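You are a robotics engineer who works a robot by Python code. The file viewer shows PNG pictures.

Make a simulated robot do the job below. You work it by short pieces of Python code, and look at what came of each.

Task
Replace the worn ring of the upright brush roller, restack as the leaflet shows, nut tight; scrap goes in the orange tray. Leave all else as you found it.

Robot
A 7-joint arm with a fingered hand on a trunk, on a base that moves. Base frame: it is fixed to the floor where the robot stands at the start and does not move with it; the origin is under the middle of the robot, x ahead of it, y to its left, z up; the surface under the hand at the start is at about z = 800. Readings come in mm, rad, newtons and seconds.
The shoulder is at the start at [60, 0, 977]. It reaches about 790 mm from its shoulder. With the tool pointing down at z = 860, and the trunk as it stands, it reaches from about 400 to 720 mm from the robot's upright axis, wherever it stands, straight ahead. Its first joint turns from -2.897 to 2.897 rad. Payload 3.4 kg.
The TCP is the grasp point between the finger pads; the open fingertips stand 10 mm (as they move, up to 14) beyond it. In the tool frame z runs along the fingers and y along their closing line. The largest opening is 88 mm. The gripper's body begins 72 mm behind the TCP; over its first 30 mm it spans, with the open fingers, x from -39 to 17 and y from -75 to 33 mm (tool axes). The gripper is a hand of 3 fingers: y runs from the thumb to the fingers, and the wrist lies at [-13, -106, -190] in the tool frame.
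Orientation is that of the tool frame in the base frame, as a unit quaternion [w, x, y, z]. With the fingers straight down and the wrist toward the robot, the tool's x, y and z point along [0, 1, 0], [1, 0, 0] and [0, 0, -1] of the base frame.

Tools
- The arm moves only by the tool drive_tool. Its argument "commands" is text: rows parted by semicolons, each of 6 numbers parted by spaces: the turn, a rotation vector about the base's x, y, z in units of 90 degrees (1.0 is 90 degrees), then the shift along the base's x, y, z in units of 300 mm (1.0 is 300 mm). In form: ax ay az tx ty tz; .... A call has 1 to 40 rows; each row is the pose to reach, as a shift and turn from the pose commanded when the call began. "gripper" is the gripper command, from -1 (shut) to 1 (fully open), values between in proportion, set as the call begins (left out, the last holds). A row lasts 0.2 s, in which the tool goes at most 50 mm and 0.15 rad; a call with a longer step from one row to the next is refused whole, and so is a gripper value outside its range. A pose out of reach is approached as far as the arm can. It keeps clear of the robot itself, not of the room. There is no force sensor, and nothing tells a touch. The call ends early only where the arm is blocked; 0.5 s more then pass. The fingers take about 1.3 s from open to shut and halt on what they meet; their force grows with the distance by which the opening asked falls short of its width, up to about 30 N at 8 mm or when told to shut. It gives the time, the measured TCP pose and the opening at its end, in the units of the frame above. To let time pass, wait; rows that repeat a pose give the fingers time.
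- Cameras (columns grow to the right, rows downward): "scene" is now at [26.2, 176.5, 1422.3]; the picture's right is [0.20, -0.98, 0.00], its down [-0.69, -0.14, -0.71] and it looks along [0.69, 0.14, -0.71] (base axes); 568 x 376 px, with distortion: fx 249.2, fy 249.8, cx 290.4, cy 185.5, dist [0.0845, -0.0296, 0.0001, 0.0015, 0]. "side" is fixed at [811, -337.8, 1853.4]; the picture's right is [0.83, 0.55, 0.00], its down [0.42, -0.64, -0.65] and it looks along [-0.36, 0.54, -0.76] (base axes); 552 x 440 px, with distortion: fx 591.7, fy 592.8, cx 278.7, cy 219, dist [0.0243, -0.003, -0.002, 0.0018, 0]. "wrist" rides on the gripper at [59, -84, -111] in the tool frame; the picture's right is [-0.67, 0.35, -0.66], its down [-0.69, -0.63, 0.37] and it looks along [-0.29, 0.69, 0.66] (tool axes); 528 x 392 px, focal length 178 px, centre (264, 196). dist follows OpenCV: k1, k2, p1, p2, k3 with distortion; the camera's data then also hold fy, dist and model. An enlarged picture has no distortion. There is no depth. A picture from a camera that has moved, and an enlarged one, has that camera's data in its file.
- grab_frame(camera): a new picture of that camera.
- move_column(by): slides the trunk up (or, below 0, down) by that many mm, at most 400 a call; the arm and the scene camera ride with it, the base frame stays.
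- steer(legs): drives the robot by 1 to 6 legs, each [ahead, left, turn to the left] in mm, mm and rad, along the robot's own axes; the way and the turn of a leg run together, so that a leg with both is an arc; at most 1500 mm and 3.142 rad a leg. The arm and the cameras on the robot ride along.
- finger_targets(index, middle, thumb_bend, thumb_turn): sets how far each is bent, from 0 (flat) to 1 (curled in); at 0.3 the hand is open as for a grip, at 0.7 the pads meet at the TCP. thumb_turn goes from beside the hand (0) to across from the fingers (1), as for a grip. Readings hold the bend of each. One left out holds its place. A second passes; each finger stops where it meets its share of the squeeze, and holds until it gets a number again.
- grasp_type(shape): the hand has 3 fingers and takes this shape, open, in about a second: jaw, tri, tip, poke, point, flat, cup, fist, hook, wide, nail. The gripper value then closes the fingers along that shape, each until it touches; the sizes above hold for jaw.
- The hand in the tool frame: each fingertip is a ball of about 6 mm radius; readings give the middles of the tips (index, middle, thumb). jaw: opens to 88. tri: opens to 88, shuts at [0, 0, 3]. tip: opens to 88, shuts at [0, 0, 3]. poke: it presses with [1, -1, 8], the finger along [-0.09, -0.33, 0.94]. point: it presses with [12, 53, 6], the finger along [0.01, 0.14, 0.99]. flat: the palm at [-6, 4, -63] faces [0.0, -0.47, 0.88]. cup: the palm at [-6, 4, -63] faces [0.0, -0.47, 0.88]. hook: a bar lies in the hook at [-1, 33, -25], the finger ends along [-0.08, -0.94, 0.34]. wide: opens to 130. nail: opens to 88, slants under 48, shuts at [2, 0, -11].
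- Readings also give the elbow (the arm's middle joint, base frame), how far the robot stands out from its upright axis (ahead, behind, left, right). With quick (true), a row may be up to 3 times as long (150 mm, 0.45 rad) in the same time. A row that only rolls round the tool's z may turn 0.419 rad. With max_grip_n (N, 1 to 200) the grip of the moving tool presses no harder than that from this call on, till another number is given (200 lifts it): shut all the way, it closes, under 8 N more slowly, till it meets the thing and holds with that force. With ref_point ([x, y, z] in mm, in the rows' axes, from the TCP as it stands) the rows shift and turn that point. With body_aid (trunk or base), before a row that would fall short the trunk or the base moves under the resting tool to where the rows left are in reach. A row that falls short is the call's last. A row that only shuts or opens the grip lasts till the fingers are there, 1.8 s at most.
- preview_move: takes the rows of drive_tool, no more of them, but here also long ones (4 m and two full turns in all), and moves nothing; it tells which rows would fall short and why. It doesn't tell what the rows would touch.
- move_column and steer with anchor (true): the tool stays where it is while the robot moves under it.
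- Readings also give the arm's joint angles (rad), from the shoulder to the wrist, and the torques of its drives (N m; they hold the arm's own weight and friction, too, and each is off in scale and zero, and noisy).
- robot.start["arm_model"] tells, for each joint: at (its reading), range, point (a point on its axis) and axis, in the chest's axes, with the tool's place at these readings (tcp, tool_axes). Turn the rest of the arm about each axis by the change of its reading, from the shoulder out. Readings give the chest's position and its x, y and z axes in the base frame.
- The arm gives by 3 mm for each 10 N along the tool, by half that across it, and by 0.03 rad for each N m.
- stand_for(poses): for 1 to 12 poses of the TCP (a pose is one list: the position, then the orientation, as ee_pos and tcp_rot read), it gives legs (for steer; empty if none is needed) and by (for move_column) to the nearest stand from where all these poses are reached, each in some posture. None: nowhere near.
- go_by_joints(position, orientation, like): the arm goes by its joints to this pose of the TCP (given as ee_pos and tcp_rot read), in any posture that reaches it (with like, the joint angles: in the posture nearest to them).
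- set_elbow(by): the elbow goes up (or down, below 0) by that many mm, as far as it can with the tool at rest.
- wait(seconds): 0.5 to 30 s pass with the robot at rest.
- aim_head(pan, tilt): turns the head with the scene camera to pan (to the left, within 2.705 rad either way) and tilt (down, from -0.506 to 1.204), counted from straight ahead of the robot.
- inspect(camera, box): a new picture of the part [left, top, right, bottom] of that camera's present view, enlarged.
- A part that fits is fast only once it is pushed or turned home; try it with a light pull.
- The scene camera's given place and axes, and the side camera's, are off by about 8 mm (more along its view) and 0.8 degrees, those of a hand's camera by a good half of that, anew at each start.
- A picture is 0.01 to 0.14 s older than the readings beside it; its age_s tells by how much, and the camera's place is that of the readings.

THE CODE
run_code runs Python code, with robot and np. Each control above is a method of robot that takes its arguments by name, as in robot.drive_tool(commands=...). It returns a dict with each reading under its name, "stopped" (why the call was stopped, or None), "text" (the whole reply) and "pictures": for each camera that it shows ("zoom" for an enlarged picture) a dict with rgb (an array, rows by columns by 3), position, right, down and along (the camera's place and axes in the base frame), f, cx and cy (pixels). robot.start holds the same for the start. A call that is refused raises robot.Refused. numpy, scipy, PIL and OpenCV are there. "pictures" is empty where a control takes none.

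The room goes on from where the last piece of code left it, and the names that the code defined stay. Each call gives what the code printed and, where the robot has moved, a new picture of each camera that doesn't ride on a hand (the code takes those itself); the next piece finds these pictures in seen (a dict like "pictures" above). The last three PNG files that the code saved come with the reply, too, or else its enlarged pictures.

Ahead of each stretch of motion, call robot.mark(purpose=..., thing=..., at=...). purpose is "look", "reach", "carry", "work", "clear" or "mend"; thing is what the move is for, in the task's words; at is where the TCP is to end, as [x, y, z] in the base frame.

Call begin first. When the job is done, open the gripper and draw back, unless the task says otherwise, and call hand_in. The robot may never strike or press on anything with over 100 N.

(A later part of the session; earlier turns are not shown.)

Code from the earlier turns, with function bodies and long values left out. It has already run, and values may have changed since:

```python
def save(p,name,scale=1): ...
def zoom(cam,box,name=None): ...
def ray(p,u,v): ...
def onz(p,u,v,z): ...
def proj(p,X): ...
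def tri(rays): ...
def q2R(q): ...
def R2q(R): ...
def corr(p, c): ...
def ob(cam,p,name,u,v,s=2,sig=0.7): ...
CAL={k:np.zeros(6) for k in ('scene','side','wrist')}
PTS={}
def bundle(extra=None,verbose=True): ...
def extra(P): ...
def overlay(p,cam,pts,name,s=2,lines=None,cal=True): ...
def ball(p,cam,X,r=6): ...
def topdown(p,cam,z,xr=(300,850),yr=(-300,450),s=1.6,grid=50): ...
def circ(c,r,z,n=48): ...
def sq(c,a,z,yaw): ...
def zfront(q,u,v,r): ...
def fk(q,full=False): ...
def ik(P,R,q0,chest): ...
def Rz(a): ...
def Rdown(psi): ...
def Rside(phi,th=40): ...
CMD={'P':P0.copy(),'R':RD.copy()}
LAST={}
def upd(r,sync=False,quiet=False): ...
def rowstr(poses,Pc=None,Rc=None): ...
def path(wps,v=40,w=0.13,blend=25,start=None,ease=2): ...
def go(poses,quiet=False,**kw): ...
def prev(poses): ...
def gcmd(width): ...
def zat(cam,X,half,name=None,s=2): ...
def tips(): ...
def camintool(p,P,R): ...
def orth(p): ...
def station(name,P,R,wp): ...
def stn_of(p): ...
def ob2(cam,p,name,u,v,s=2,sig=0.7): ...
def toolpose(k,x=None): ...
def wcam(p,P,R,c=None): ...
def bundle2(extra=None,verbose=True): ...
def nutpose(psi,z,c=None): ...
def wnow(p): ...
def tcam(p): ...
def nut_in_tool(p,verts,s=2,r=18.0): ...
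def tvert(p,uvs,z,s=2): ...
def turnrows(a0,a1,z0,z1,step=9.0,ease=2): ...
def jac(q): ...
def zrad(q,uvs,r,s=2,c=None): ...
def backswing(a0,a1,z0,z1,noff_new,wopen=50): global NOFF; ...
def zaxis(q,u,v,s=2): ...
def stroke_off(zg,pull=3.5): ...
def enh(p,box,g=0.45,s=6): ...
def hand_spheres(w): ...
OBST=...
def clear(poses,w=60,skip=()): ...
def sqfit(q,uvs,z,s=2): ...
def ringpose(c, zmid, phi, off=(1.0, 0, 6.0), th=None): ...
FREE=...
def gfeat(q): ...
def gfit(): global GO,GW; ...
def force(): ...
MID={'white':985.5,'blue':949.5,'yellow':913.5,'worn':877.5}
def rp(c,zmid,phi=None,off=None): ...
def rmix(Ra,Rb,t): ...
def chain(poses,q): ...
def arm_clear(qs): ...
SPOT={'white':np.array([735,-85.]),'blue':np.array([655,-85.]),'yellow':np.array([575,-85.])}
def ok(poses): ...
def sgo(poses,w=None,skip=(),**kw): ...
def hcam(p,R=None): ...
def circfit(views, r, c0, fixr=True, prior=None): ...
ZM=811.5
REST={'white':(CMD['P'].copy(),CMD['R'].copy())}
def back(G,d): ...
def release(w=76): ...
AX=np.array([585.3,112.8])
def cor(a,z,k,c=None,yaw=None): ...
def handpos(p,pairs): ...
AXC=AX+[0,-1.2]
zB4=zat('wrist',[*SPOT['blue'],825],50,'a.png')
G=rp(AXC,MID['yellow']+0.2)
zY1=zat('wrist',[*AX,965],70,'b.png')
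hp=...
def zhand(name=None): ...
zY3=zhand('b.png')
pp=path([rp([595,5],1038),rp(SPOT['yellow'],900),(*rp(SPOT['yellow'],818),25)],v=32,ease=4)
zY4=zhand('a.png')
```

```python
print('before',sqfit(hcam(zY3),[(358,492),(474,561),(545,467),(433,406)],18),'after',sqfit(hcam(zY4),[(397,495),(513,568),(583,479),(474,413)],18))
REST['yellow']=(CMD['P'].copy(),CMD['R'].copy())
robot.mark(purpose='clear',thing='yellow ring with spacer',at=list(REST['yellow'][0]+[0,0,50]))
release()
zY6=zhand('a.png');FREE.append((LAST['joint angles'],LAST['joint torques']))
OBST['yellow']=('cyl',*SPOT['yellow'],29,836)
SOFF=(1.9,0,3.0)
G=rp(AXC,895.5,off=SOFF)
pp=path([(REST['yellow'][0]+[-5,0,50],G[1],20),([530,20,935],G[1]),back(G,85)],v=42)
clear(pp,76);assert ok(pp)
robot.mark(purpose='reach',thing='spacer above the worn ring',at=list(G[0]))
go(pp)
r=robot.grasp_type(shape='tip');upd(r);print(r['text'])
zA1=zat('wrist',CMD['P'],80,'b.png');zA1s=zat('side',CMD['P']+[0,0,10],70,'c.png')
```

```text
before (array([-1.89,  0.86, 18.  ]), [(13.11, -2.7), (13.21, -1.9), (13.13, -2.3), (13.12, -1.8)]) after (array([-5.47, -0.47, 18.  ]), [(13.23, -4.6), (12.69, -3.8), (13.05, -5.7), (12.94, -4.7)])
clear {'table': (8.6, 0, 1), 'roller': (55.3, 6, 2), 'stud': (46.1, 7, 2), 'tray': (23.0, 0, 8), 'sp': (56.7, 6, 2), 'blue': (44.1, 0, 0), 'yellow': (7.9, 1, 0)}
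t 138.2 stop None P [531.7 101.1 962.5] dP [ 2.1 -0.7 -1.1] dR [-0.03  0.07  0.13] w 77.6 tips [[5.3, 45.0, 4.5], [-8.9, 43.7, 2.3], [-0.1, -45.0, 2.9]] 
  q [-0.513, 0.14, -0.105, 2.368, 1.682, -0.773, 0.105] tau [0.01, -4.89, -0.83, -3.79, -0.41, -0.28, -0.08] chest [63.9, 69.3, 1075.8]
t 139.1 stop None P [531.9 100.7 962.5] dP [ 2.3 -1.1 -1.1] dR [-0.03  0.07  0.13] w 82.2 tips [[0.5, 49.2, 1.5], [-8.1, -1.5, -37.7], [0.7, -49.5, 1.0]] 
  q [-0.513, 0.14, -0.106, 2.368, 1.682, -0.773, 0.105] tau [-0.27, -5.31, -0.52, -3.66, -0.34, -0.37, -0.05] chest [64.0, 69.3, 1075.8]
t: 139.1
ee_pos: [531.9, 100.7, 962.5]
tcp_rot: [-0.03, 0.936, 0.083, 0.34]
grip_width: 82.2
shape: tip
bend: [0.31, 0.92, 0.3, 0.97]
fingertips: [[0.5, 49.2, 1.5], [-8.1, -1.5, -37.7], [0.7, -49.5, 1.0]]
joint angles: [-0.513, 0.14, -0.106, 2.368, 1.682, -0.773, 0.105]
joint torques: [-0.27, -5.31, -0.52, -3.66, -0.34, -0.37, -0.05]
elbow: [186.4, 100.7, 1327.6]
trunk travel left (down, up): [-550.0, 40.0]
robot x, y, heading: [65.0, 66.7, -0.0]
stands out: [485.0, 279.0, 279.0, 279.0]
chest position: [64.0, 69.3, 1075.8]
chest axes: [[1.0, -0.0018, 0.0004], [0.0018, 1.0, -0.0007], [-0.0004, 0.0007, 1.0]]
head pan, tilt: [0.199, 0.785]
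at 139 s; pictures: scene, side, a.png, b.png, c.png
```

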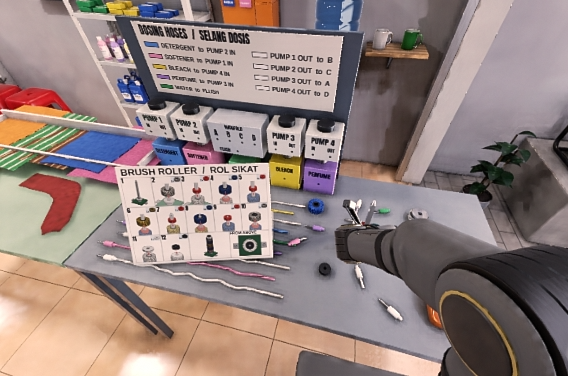

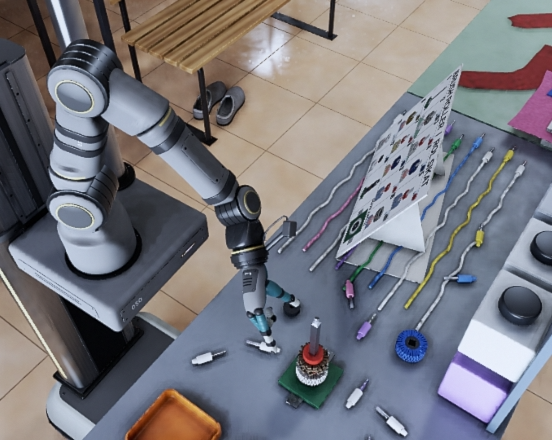

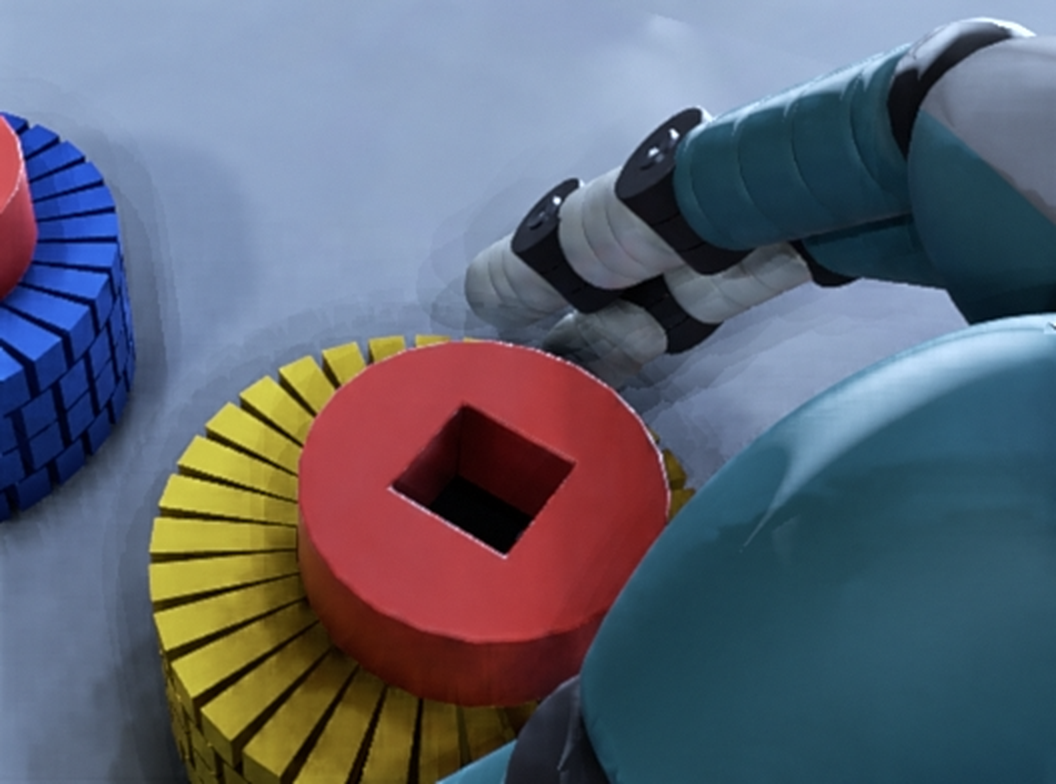

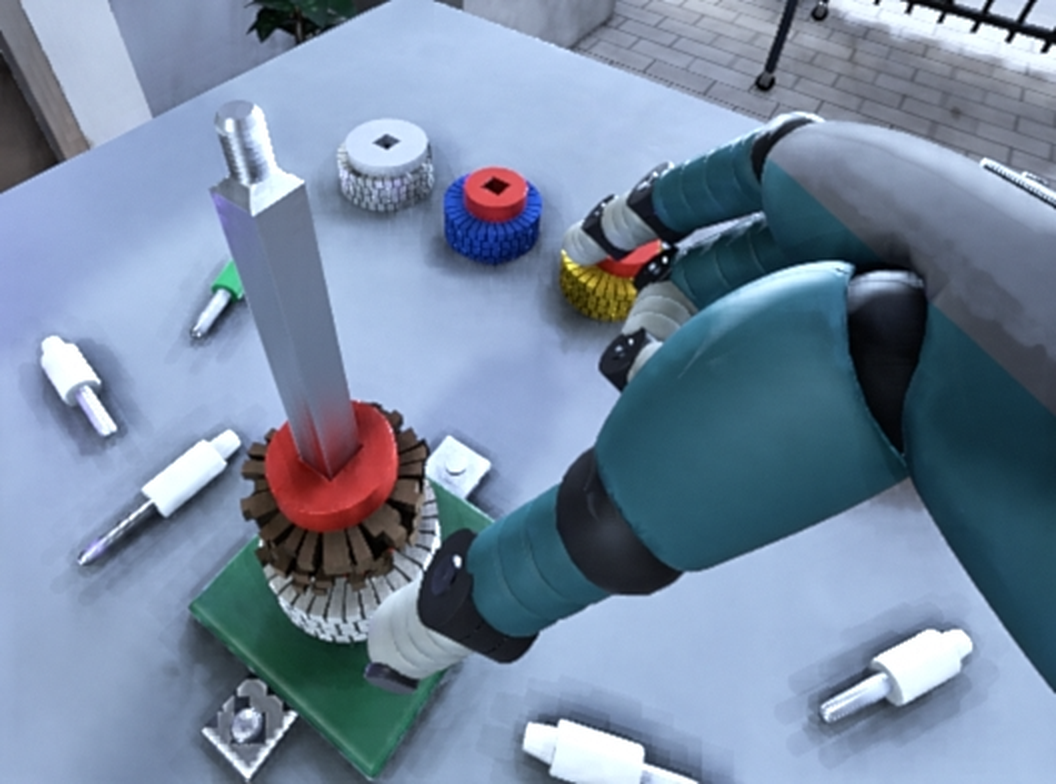

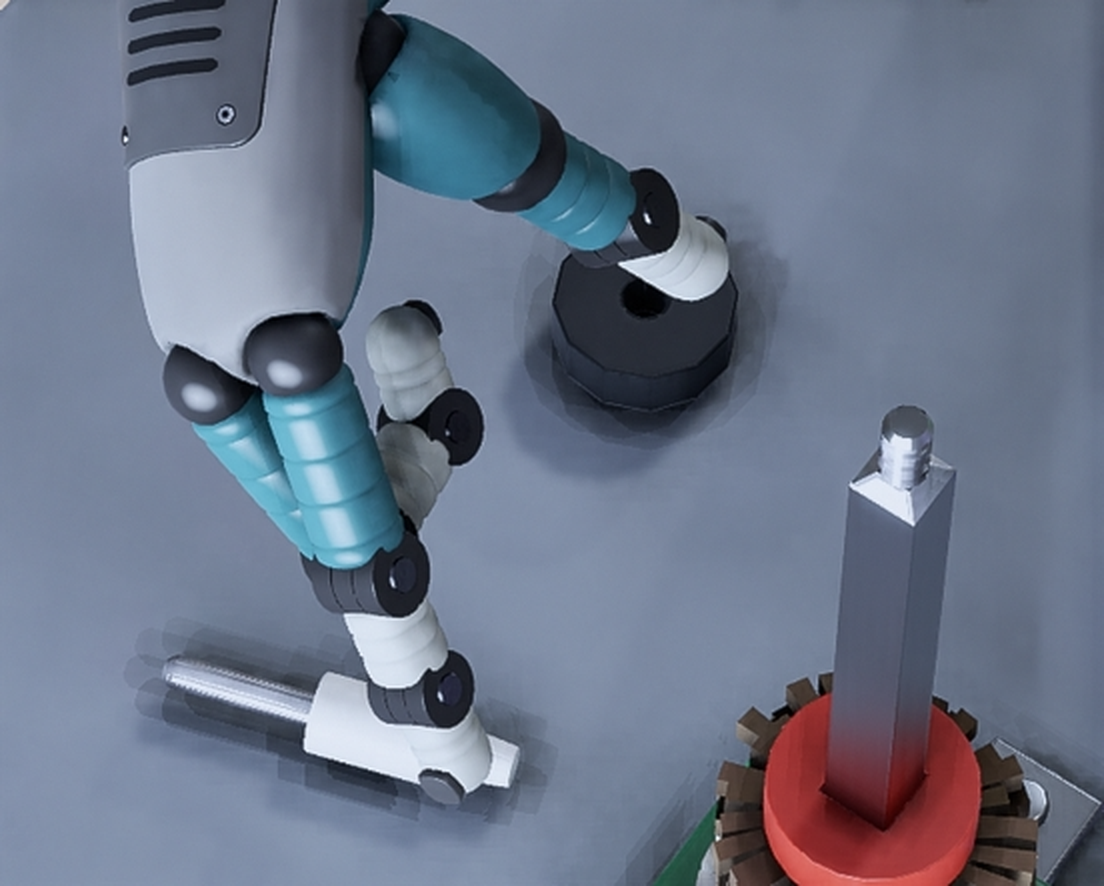

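```python
hp=handpos(zA1,[([*AX,1017.2],(237,112)),(cor(12,1001,'fl'),(212,192)),(cor(12,1001,'nl'),(254,216)),(cor(12,1001,'nr'),(304,181)),(PTS['fl'],(190,606)),(PTS['nl'],(372,776))])
Rn=q2R(LAST['tcp_rot']);qw=wcam(zA1,hp,Rn);qs=corr(zA1s,CAL['side'])
for n,a,b in(('mid DIP pin',(622,350),(456,428)),('idx DIP pin',(597,218),(449,691)),('idx PIP pin',(649,181),(401,573)),('thumb pin',(447,575),(648,209))):
    X,e=tri([ray(qw,a[0]/2,a[1]/2),ray(qs,b[0]/2,b[1]/2)]);print(n,(Rn.T@(X-hp)).round(1),np.round(e,1))
z=zat('wrist',hp+Rn@[-9,15,-20],35,'a.png')
z=zat('scene',hp,70,'b.png')
```

```text
hand at [531.71 101.44 963.35] cmd [529.62 101.78 963.61] res [ 1.  1. -2. -2.  0. -0.  1.  2. -1.  0. -0. -0.]
mid DIP pin [ -3.    5.8 -23.9] [0.3 0.3]
idx DIP pin [ 6.4 46.4 -9.5] [0.3 0.3]
idx PIP pin [ 11.   40.6 -31.4] [0.5 0.5]
thumb pin [  6.7 -44.4 -15.4] [0.2 0.2]
at 139 s; pictures: a.png, b.png
```

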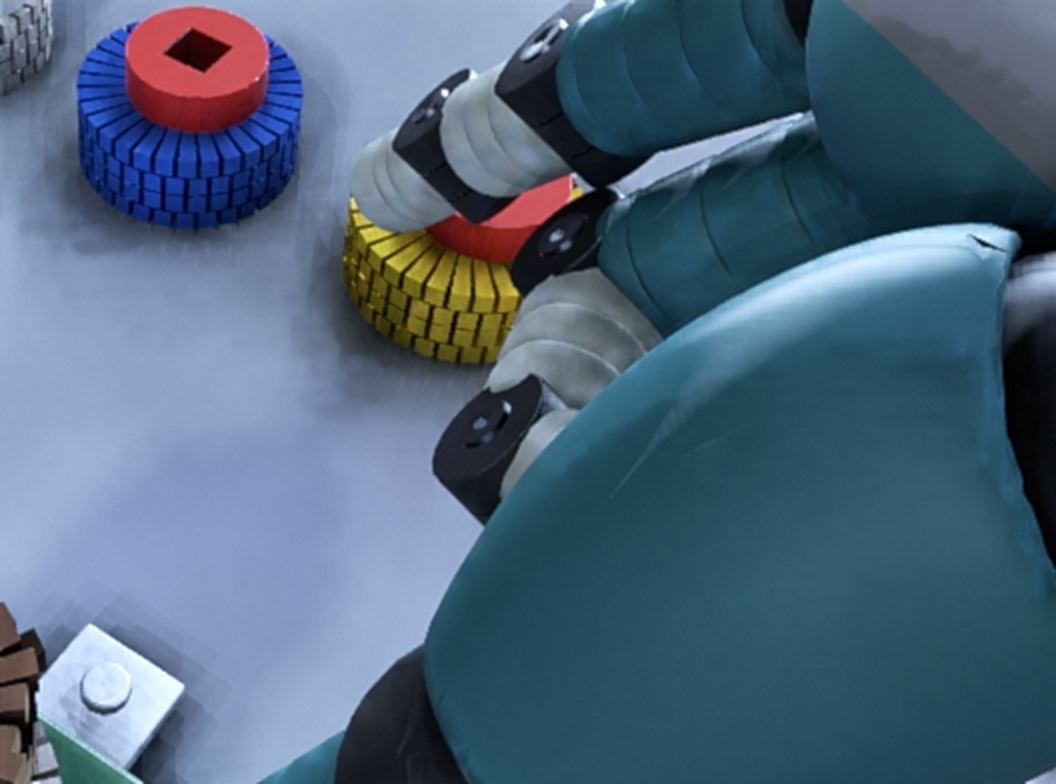

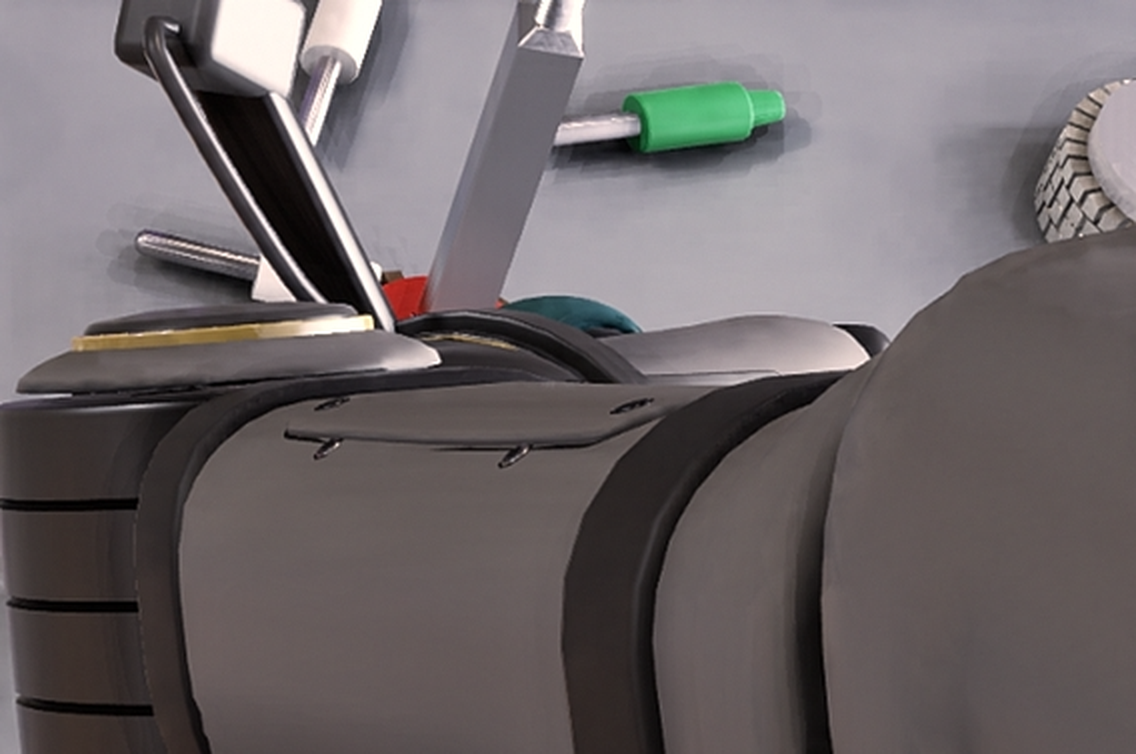

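```python
SOFF=(2.2,0,3.0)
AXS=AX+[-0.5,-0.3]
G=rp(AXS,896,off=SOFF)
sgo(path([(*back(G,20),25),(*G,8)]),gripper=gcmd(52))
FREE.append((LAST['joint angles'],LAST['joint torques']));print(force())
zA2=zat('wrist',[*AX,950],85,'a.png');zA2s=zat('side',[*AX,905],45,'b.png');overlay(zA2s,'side',tips(),'b.png');zA2h=zhand('c.png')
```

```text
t 141.2 stop None P [582.8 111.1 898.6] dP [ 0.2 -1.  -0.4] dR [-0.03  0.07  0.13] w 51.6 tips [[0.0, 30.8, 2.4], [-7.7, -2.9, -38.6], [0.7, -33.4, 3.7]] 
  q [-0.489, 0.489, -0.119, 2.147, 1.548, -0.719, 0.29] tau [-0.08, -7.25, -1.08, -3.44, -0.33, -0.34, -0.02] chest [64.2, 69.3, 1075.8]
(array([-1.3,  0.4,  1.3]), array([ 0.3 ,  0.29, -0.14,  0.08, -0.06,  0.09, -0.01]))
at 141 s; pictures: scene, side, a.png, b.png, c.png
```

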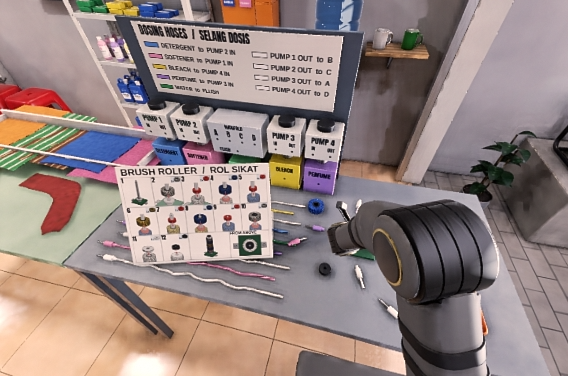

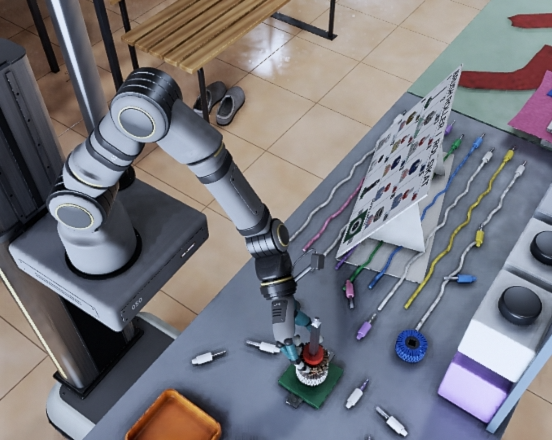

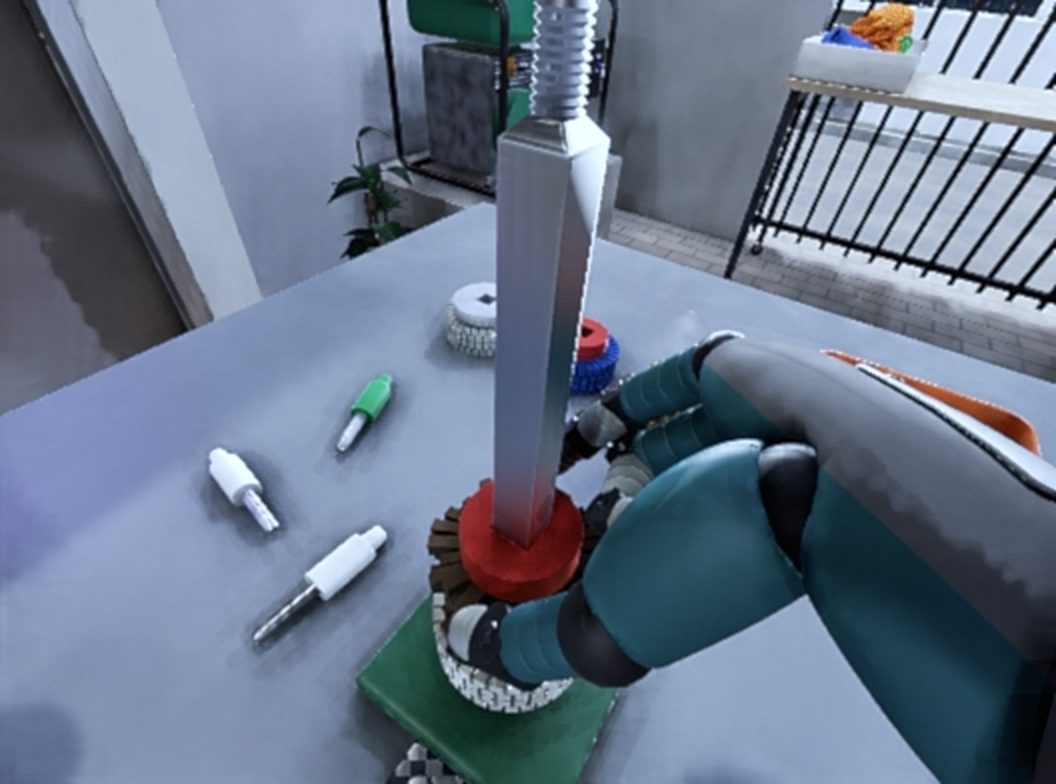

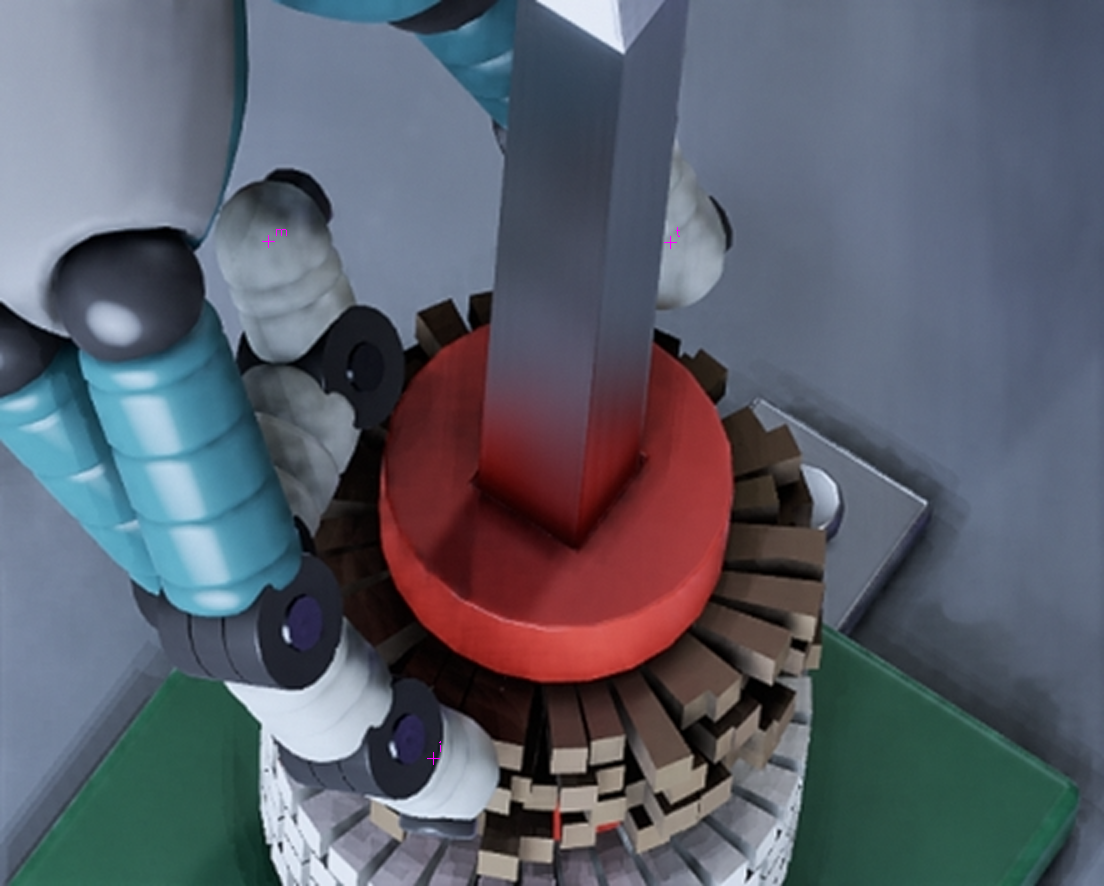

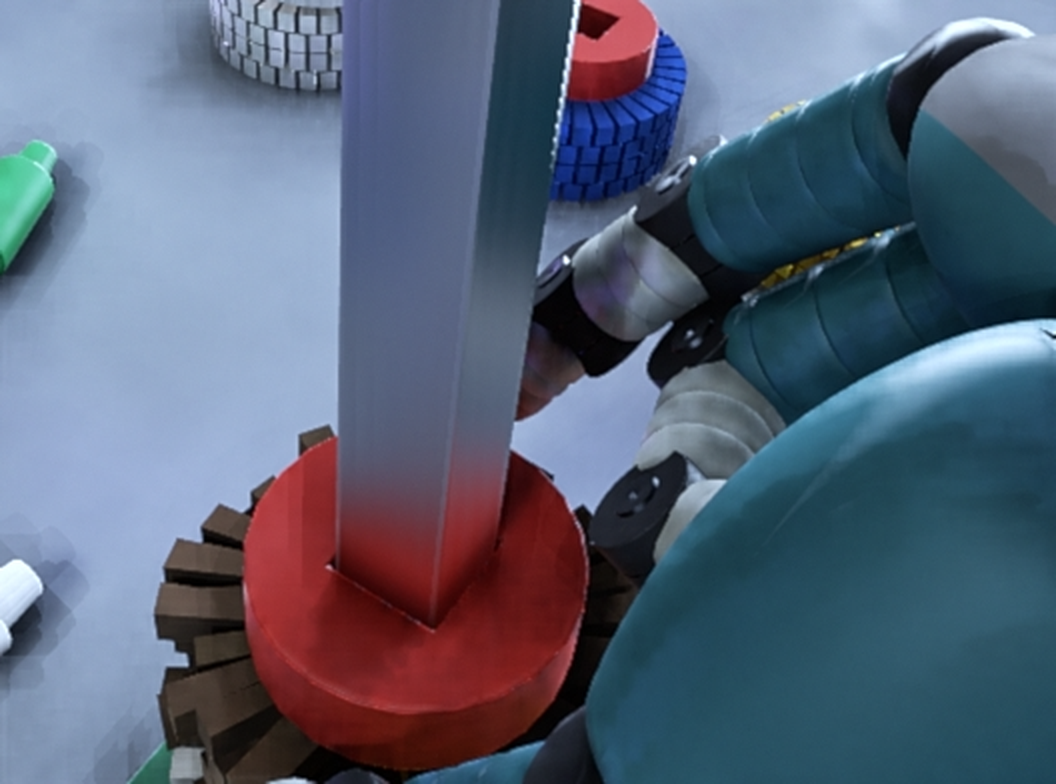

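```python
hp=handpos(zA2,[(cor(12,1001,'fl'),(498,138)),(cor(12,1001,'nl'),(570,157)),(cor(12,1001,'nr'),(610,139)),(PTS['fl'],(357,682)),(cor(13,901.5,'fl'),(489,527)),(cor(13,901.5,'nl'),(527,549))])
qs=corr(zA2s,CAL['side'])
print('spacer',sqfit(qs,[(470,481),(577,549),(646,456)],901.5),zrad(qs,[(555,625),(552,682)],17.8,c=AX))
print('rel',sqfit(hcam(zA2h),[(326,567),(433,631),(503,540)],2.5))
Rn=q2R(LAST['tcp_rot'])
X,e=tri([ray(wcam(zA2h,hp,Rn),643/2,492/2),ray(qs,365/2,366/2)]);print((Rn.T@(X-hp)).round(1),e)
```

```text
hand at [583.64 112.03 898.66] cmd [582.63 112.12 899.  ] res [ 1. -0.  0. -1. -1.  1. -1. -3.  0.  1.  0.  2.]
spacer (array([584.77, 113.24, 901.5 ]), [(13.09, -2.3), (12.83, -2.3)]) [(903.4, -61), (890.9, -60)]
rel (array([1.55, 0.6 , 2.5 ]), [(13.21, -1.3), (13.48, -2.5)])
[ -2.4   4.1 -26.4] [0.3646908032233632, 0.3646908032232115]
at 141 s; pictures: none, as the robot has not moved
```

```python
go([(CMD['P'],CMD['R'])],gripper=-1,max_grip_n=9);print(force())
zA3=zhand('a.png')
SPOT['spA']=np.array([545,235.])
robot.mark(purpose='carry',thing='spacer',at=list(rp(SPOT['spA'],805.5,off=SOFF)[0]))
sgo(path([rp(AXS+[-0.5,-0.3],1035,off=SOFF)],v=14));print(force())
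zA4=zhand('b.png');zA4s=zat('side',[*AX,1025],45,'c.png')
```

```text
t 142.2 stop None P [582.6 110.8 898.6] dP [-0.  -1.3 -0.4] dR [-0.03  0.07  0.13] w 40.2 tips [[0.6, 24.9, 4.0], [-7.8, -3.0, -40.6], [-0.5, -29.0, 2.5]] 
  q [-0.489, 0.489, -0.119, 2.149, 1.548, -0.719, 0.29] tau [-0.64, -7.04, -0.8, -3.08, -0.3, -0.35, -0.03] chest [64.2, 69.3, 1075.8]
(array([ 0.4, -0.2,  0.6]), array([-0.26,  0.49,  0.14,  0.43, -0.03,  0.08, -0.02]))
t 145.3 stop None P [ 582.2  111.9 1037.1] dP [ 0.1  0.1 -0.9] dR [-0.03  0.07  0.13] w 39.6 tips [[-0.2, 26.6, 4.4], [-7.8, -1.6, -49.7], [0.1, -27.9, 3.3]] 
  q [-0.442, 0.106, -0.066, 2.1, 1.944, -0.827, -0.309] tau [-0.25, -6.19, -0.43, -4.37, -0.4, -0.23, -0.08] chest [64.1, 69.3, 1075.8]
(array([ 1.8, -0.1, -0.8]), array([ 0.13, -0.65,  0.09,  0.32,  0.04, -0.08, -0.07]))
at 145 s; pictures: scene, side, a.png, b.png, c.png
```

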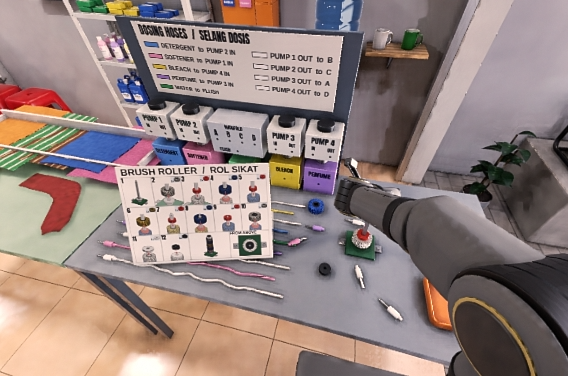

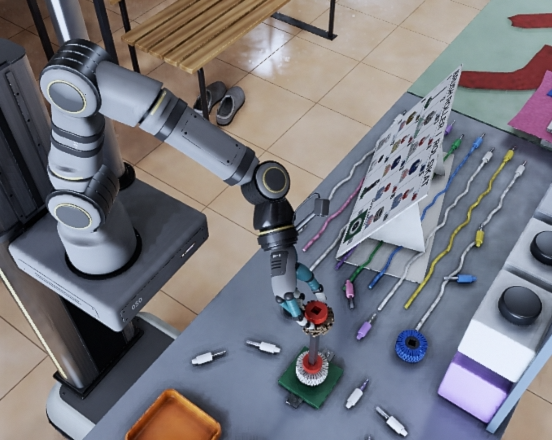

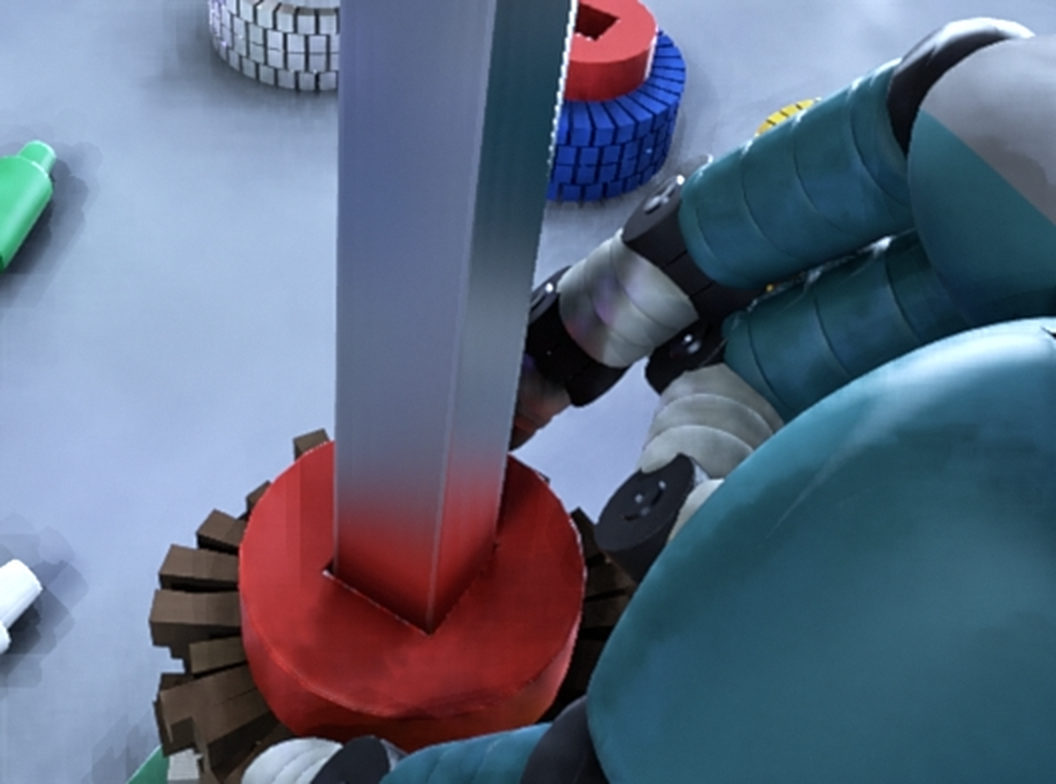

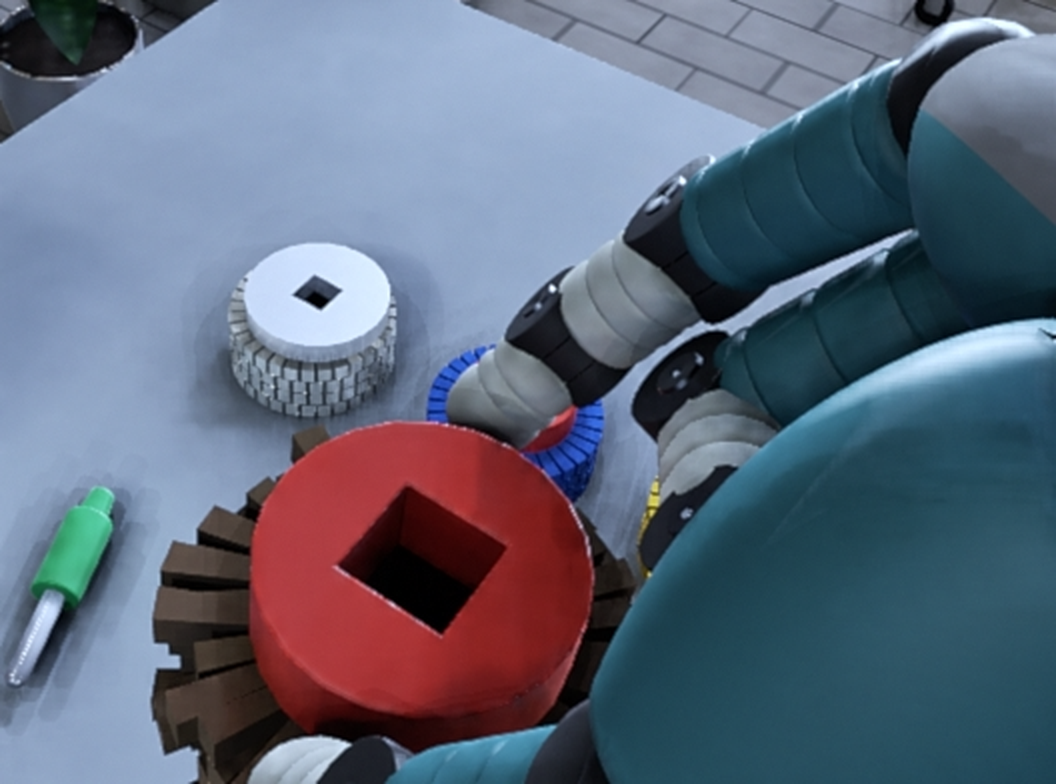

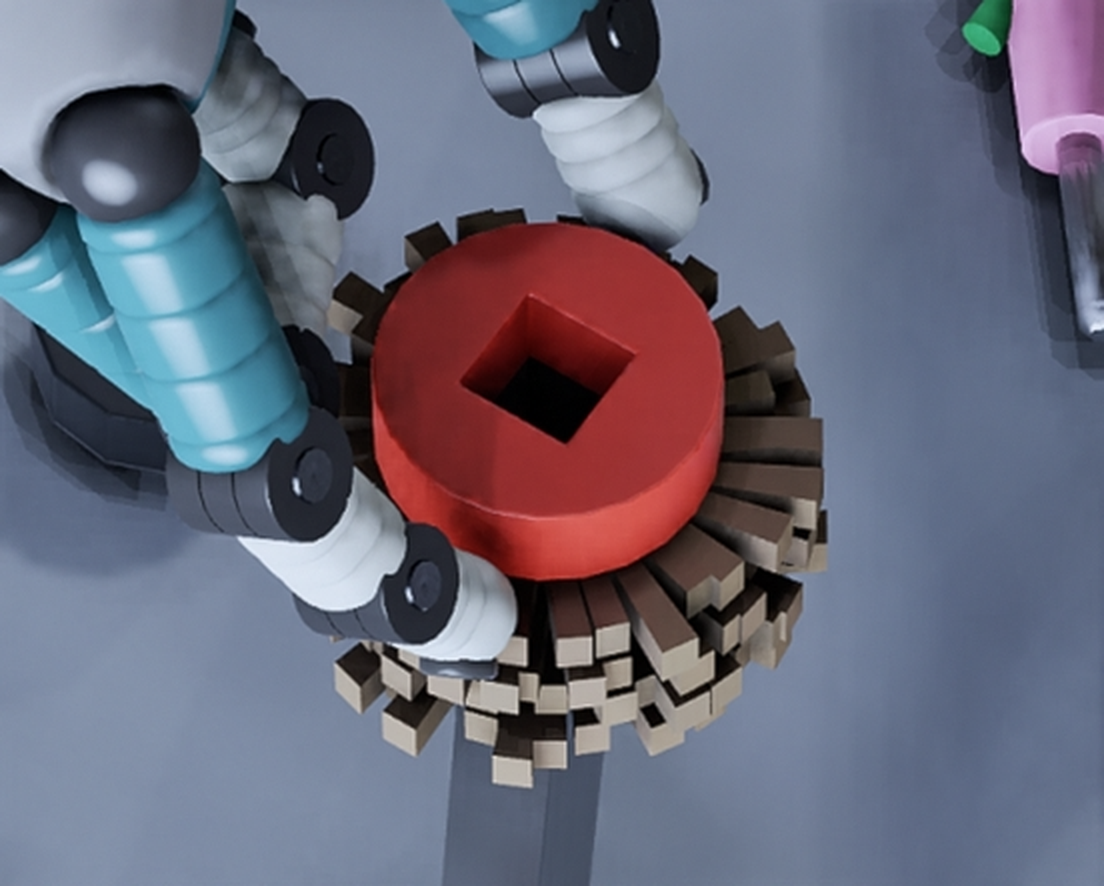

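```python
qs=corr(zA4s,CAL['side']);Rn=q2R(LAST['tcp_rot']);Pn=CMD['P']+[0.7,0,-0.4];qw=wcam(zA4,Pn,Rn)
for a,b in(((335,567),(636,354)),((441,636),(529,294)),((507,545),(460,383)),((408,485),(568,443))):
    X,e=tri([ray(qw,a[0]/2,a[1]/2),ray(qs,b[0]/2,b[1]/2)]);print(X.round(1),(X-Pn).round(1),np.round(e,1))
z=zat('wrist',Pn+Rn@[0,-25,5],22,'a.png');z=zat('side',Pn+Rn@[0,25,5],22,'b.png')
```

```text
[ 590.3  118.7 1040.6] [7.4 6.9 3. ] [0.1 0.1]
[ 577.2  119.2 1039.8] [-5.6  7.4  2.2] [0. 0.]
[ 576.8  106.1 1040.1] [-6.  -5.7  2.5] [0. 0.]
[ 589.7  105.8 1040.7] [ 6.9 -6.1  3.1] [0.1 0.1]
at 145 s; pictures: a.png, b.png
```

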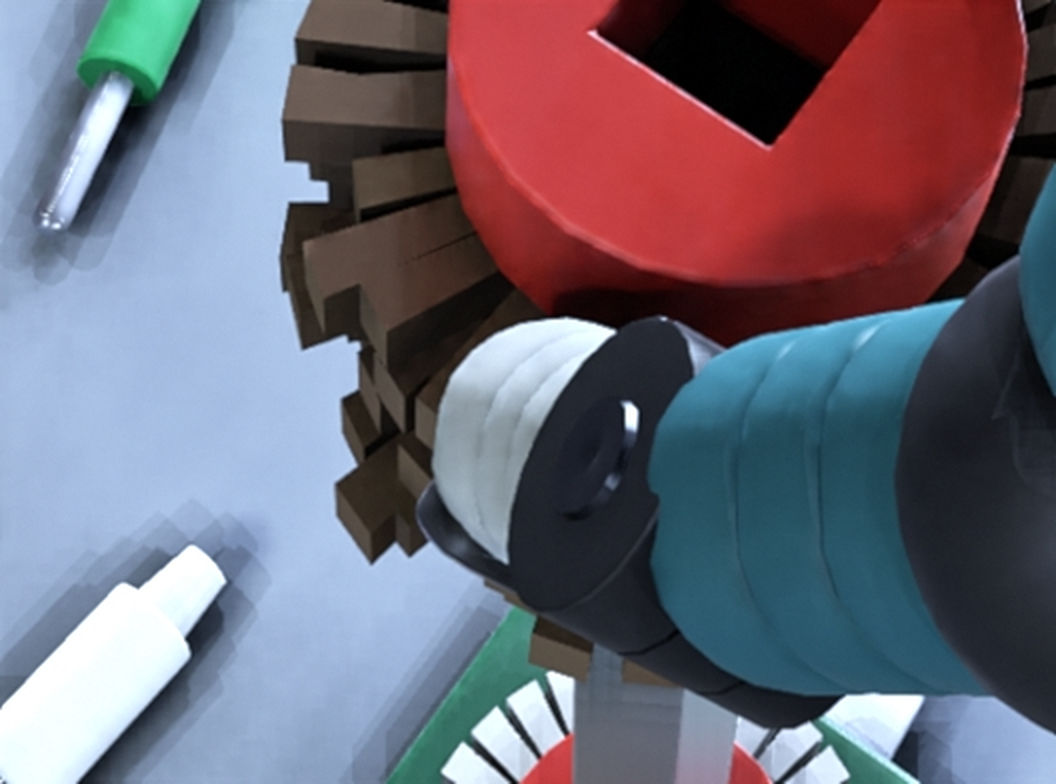

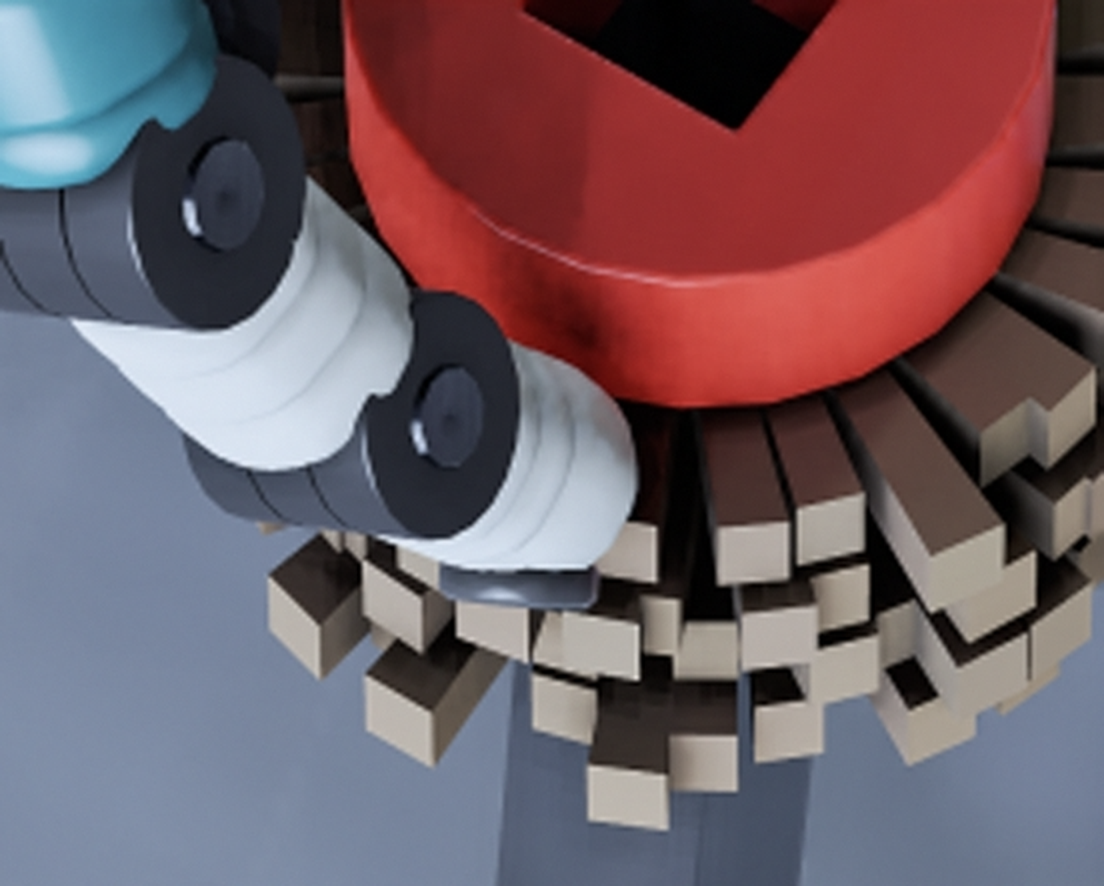

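```python
robot.mark(purpose='mend',thing='spacer and worn ring',at=list(rp(AXS,896,off=SOFF)[0]))
sgo(path([(*rp(AXS,1020,off=SOFF),5),(*rp(AXS,905,off=SOFF),16),(*rp(AXS,896.3,off=SOFF),5)]));print(force())
zA5=zhand('a.png');zA5s=zat('side',[*AX,905],45,'b.png')
```

```text
t 148.5 stop None P [583.8 112.  899.5] dP [ 1.2 -0.1  0.2] dR [-0.03  0.07  0.13] w 39.3 tips [[-0.2, 26.6, 4.4], [-7.8, -1.6, -49.7], [0.1, -27.9, 3.3]] 
  q [-0.468, 0.483, -0.096, 2.147, 1.546, -0.728, 0.284] tau [-0.35, -7.53, -1.0, -3.39, -0.27, -0.46, -0.05] chest [64.2, 69.3, 1075.8]
(array([ 0.4,  0.2, -0. ]), array([ 0.03,  0.01, -0.12,  0.15,  0.01, -0.04, -0.04]))
at 148 s; pictures: scene, side, a.png, b.png
```

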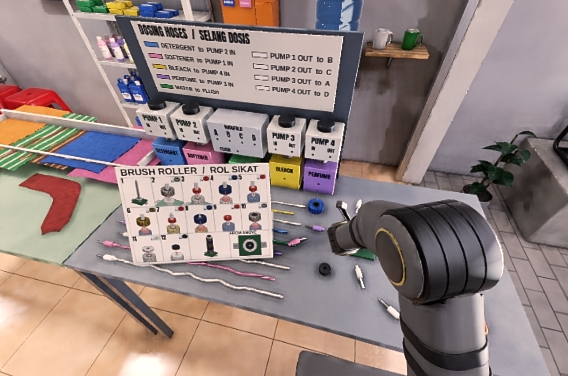

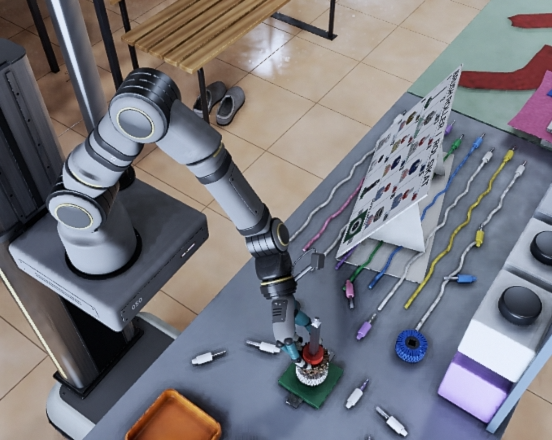

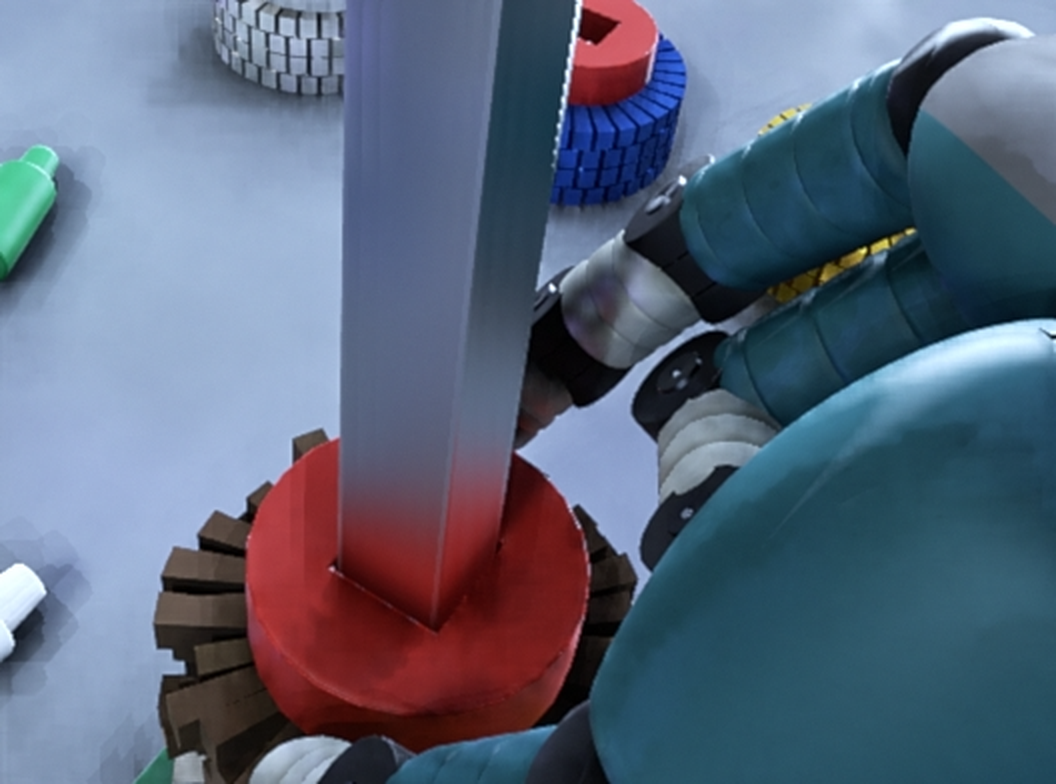

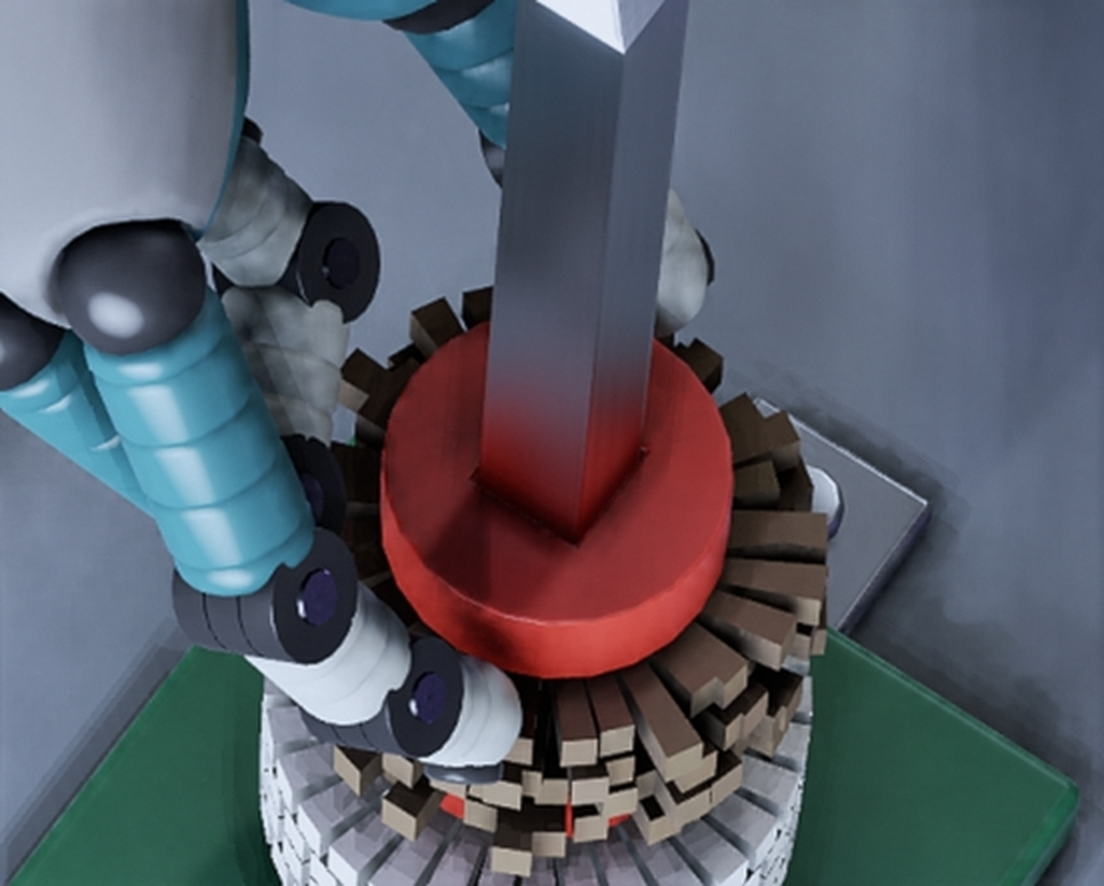

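```python
release(48)
go(path([rp(AXS+[-0.6,-0.4],898.5,off=SOFF)],ease=1))
go([(CMD['P'],CMD['R'])],gripper=-1,max_grip_n=9);print(force())
zA6=zhand('a.png');zA6s=zat('side',[*AX,905],45,'b.png')
```

```text
t 150.1 stop None P [582.5 110.9 901.2] dP [ 0.5 -0.8 -0.3] dR [-0.03  0.07  0.13] w 48.5 tips [[-0.3, 29.7, 4.6], [-8.1, -3.8, -39.9], [0.8, -30.8, 3.8]] 
  q [-0.468, 0.475, -0.096, 2.154, 1.548, -0.728, 0.279] tau [-0.43, -7.99, -0.9, -3.07, -0.21, -0.44, -0.08] chest [64.1, 69.3, 1075.8]
t 151.7 stop None P [582.4 111.  901.4] dP [ 0.4 -0.7 -0.1] dR [-0.03  0.07  0.13] w 30.4 tips [[0.1, 20.2, 2.8], [-7.4, -3.4, -43.9], [0.0, -23.2, 2.5]] 
  q [-0.468, 0.475, -0.096, 2.154, 1.548, -0.728, 0.279] tau [-0.19, -8.07, -0.94, -3.34, -0.33, -0.51, 0.01] chest [64.1, 69.4, 1075.8]
(array([ 0.7,  0.1, -1.1]), array([ 0.19, -0.59, -0.06,  0.2 , -0.05, -0.09,  0.02]))
at 152 s; pictures: scene, side, a.png, b.png
```

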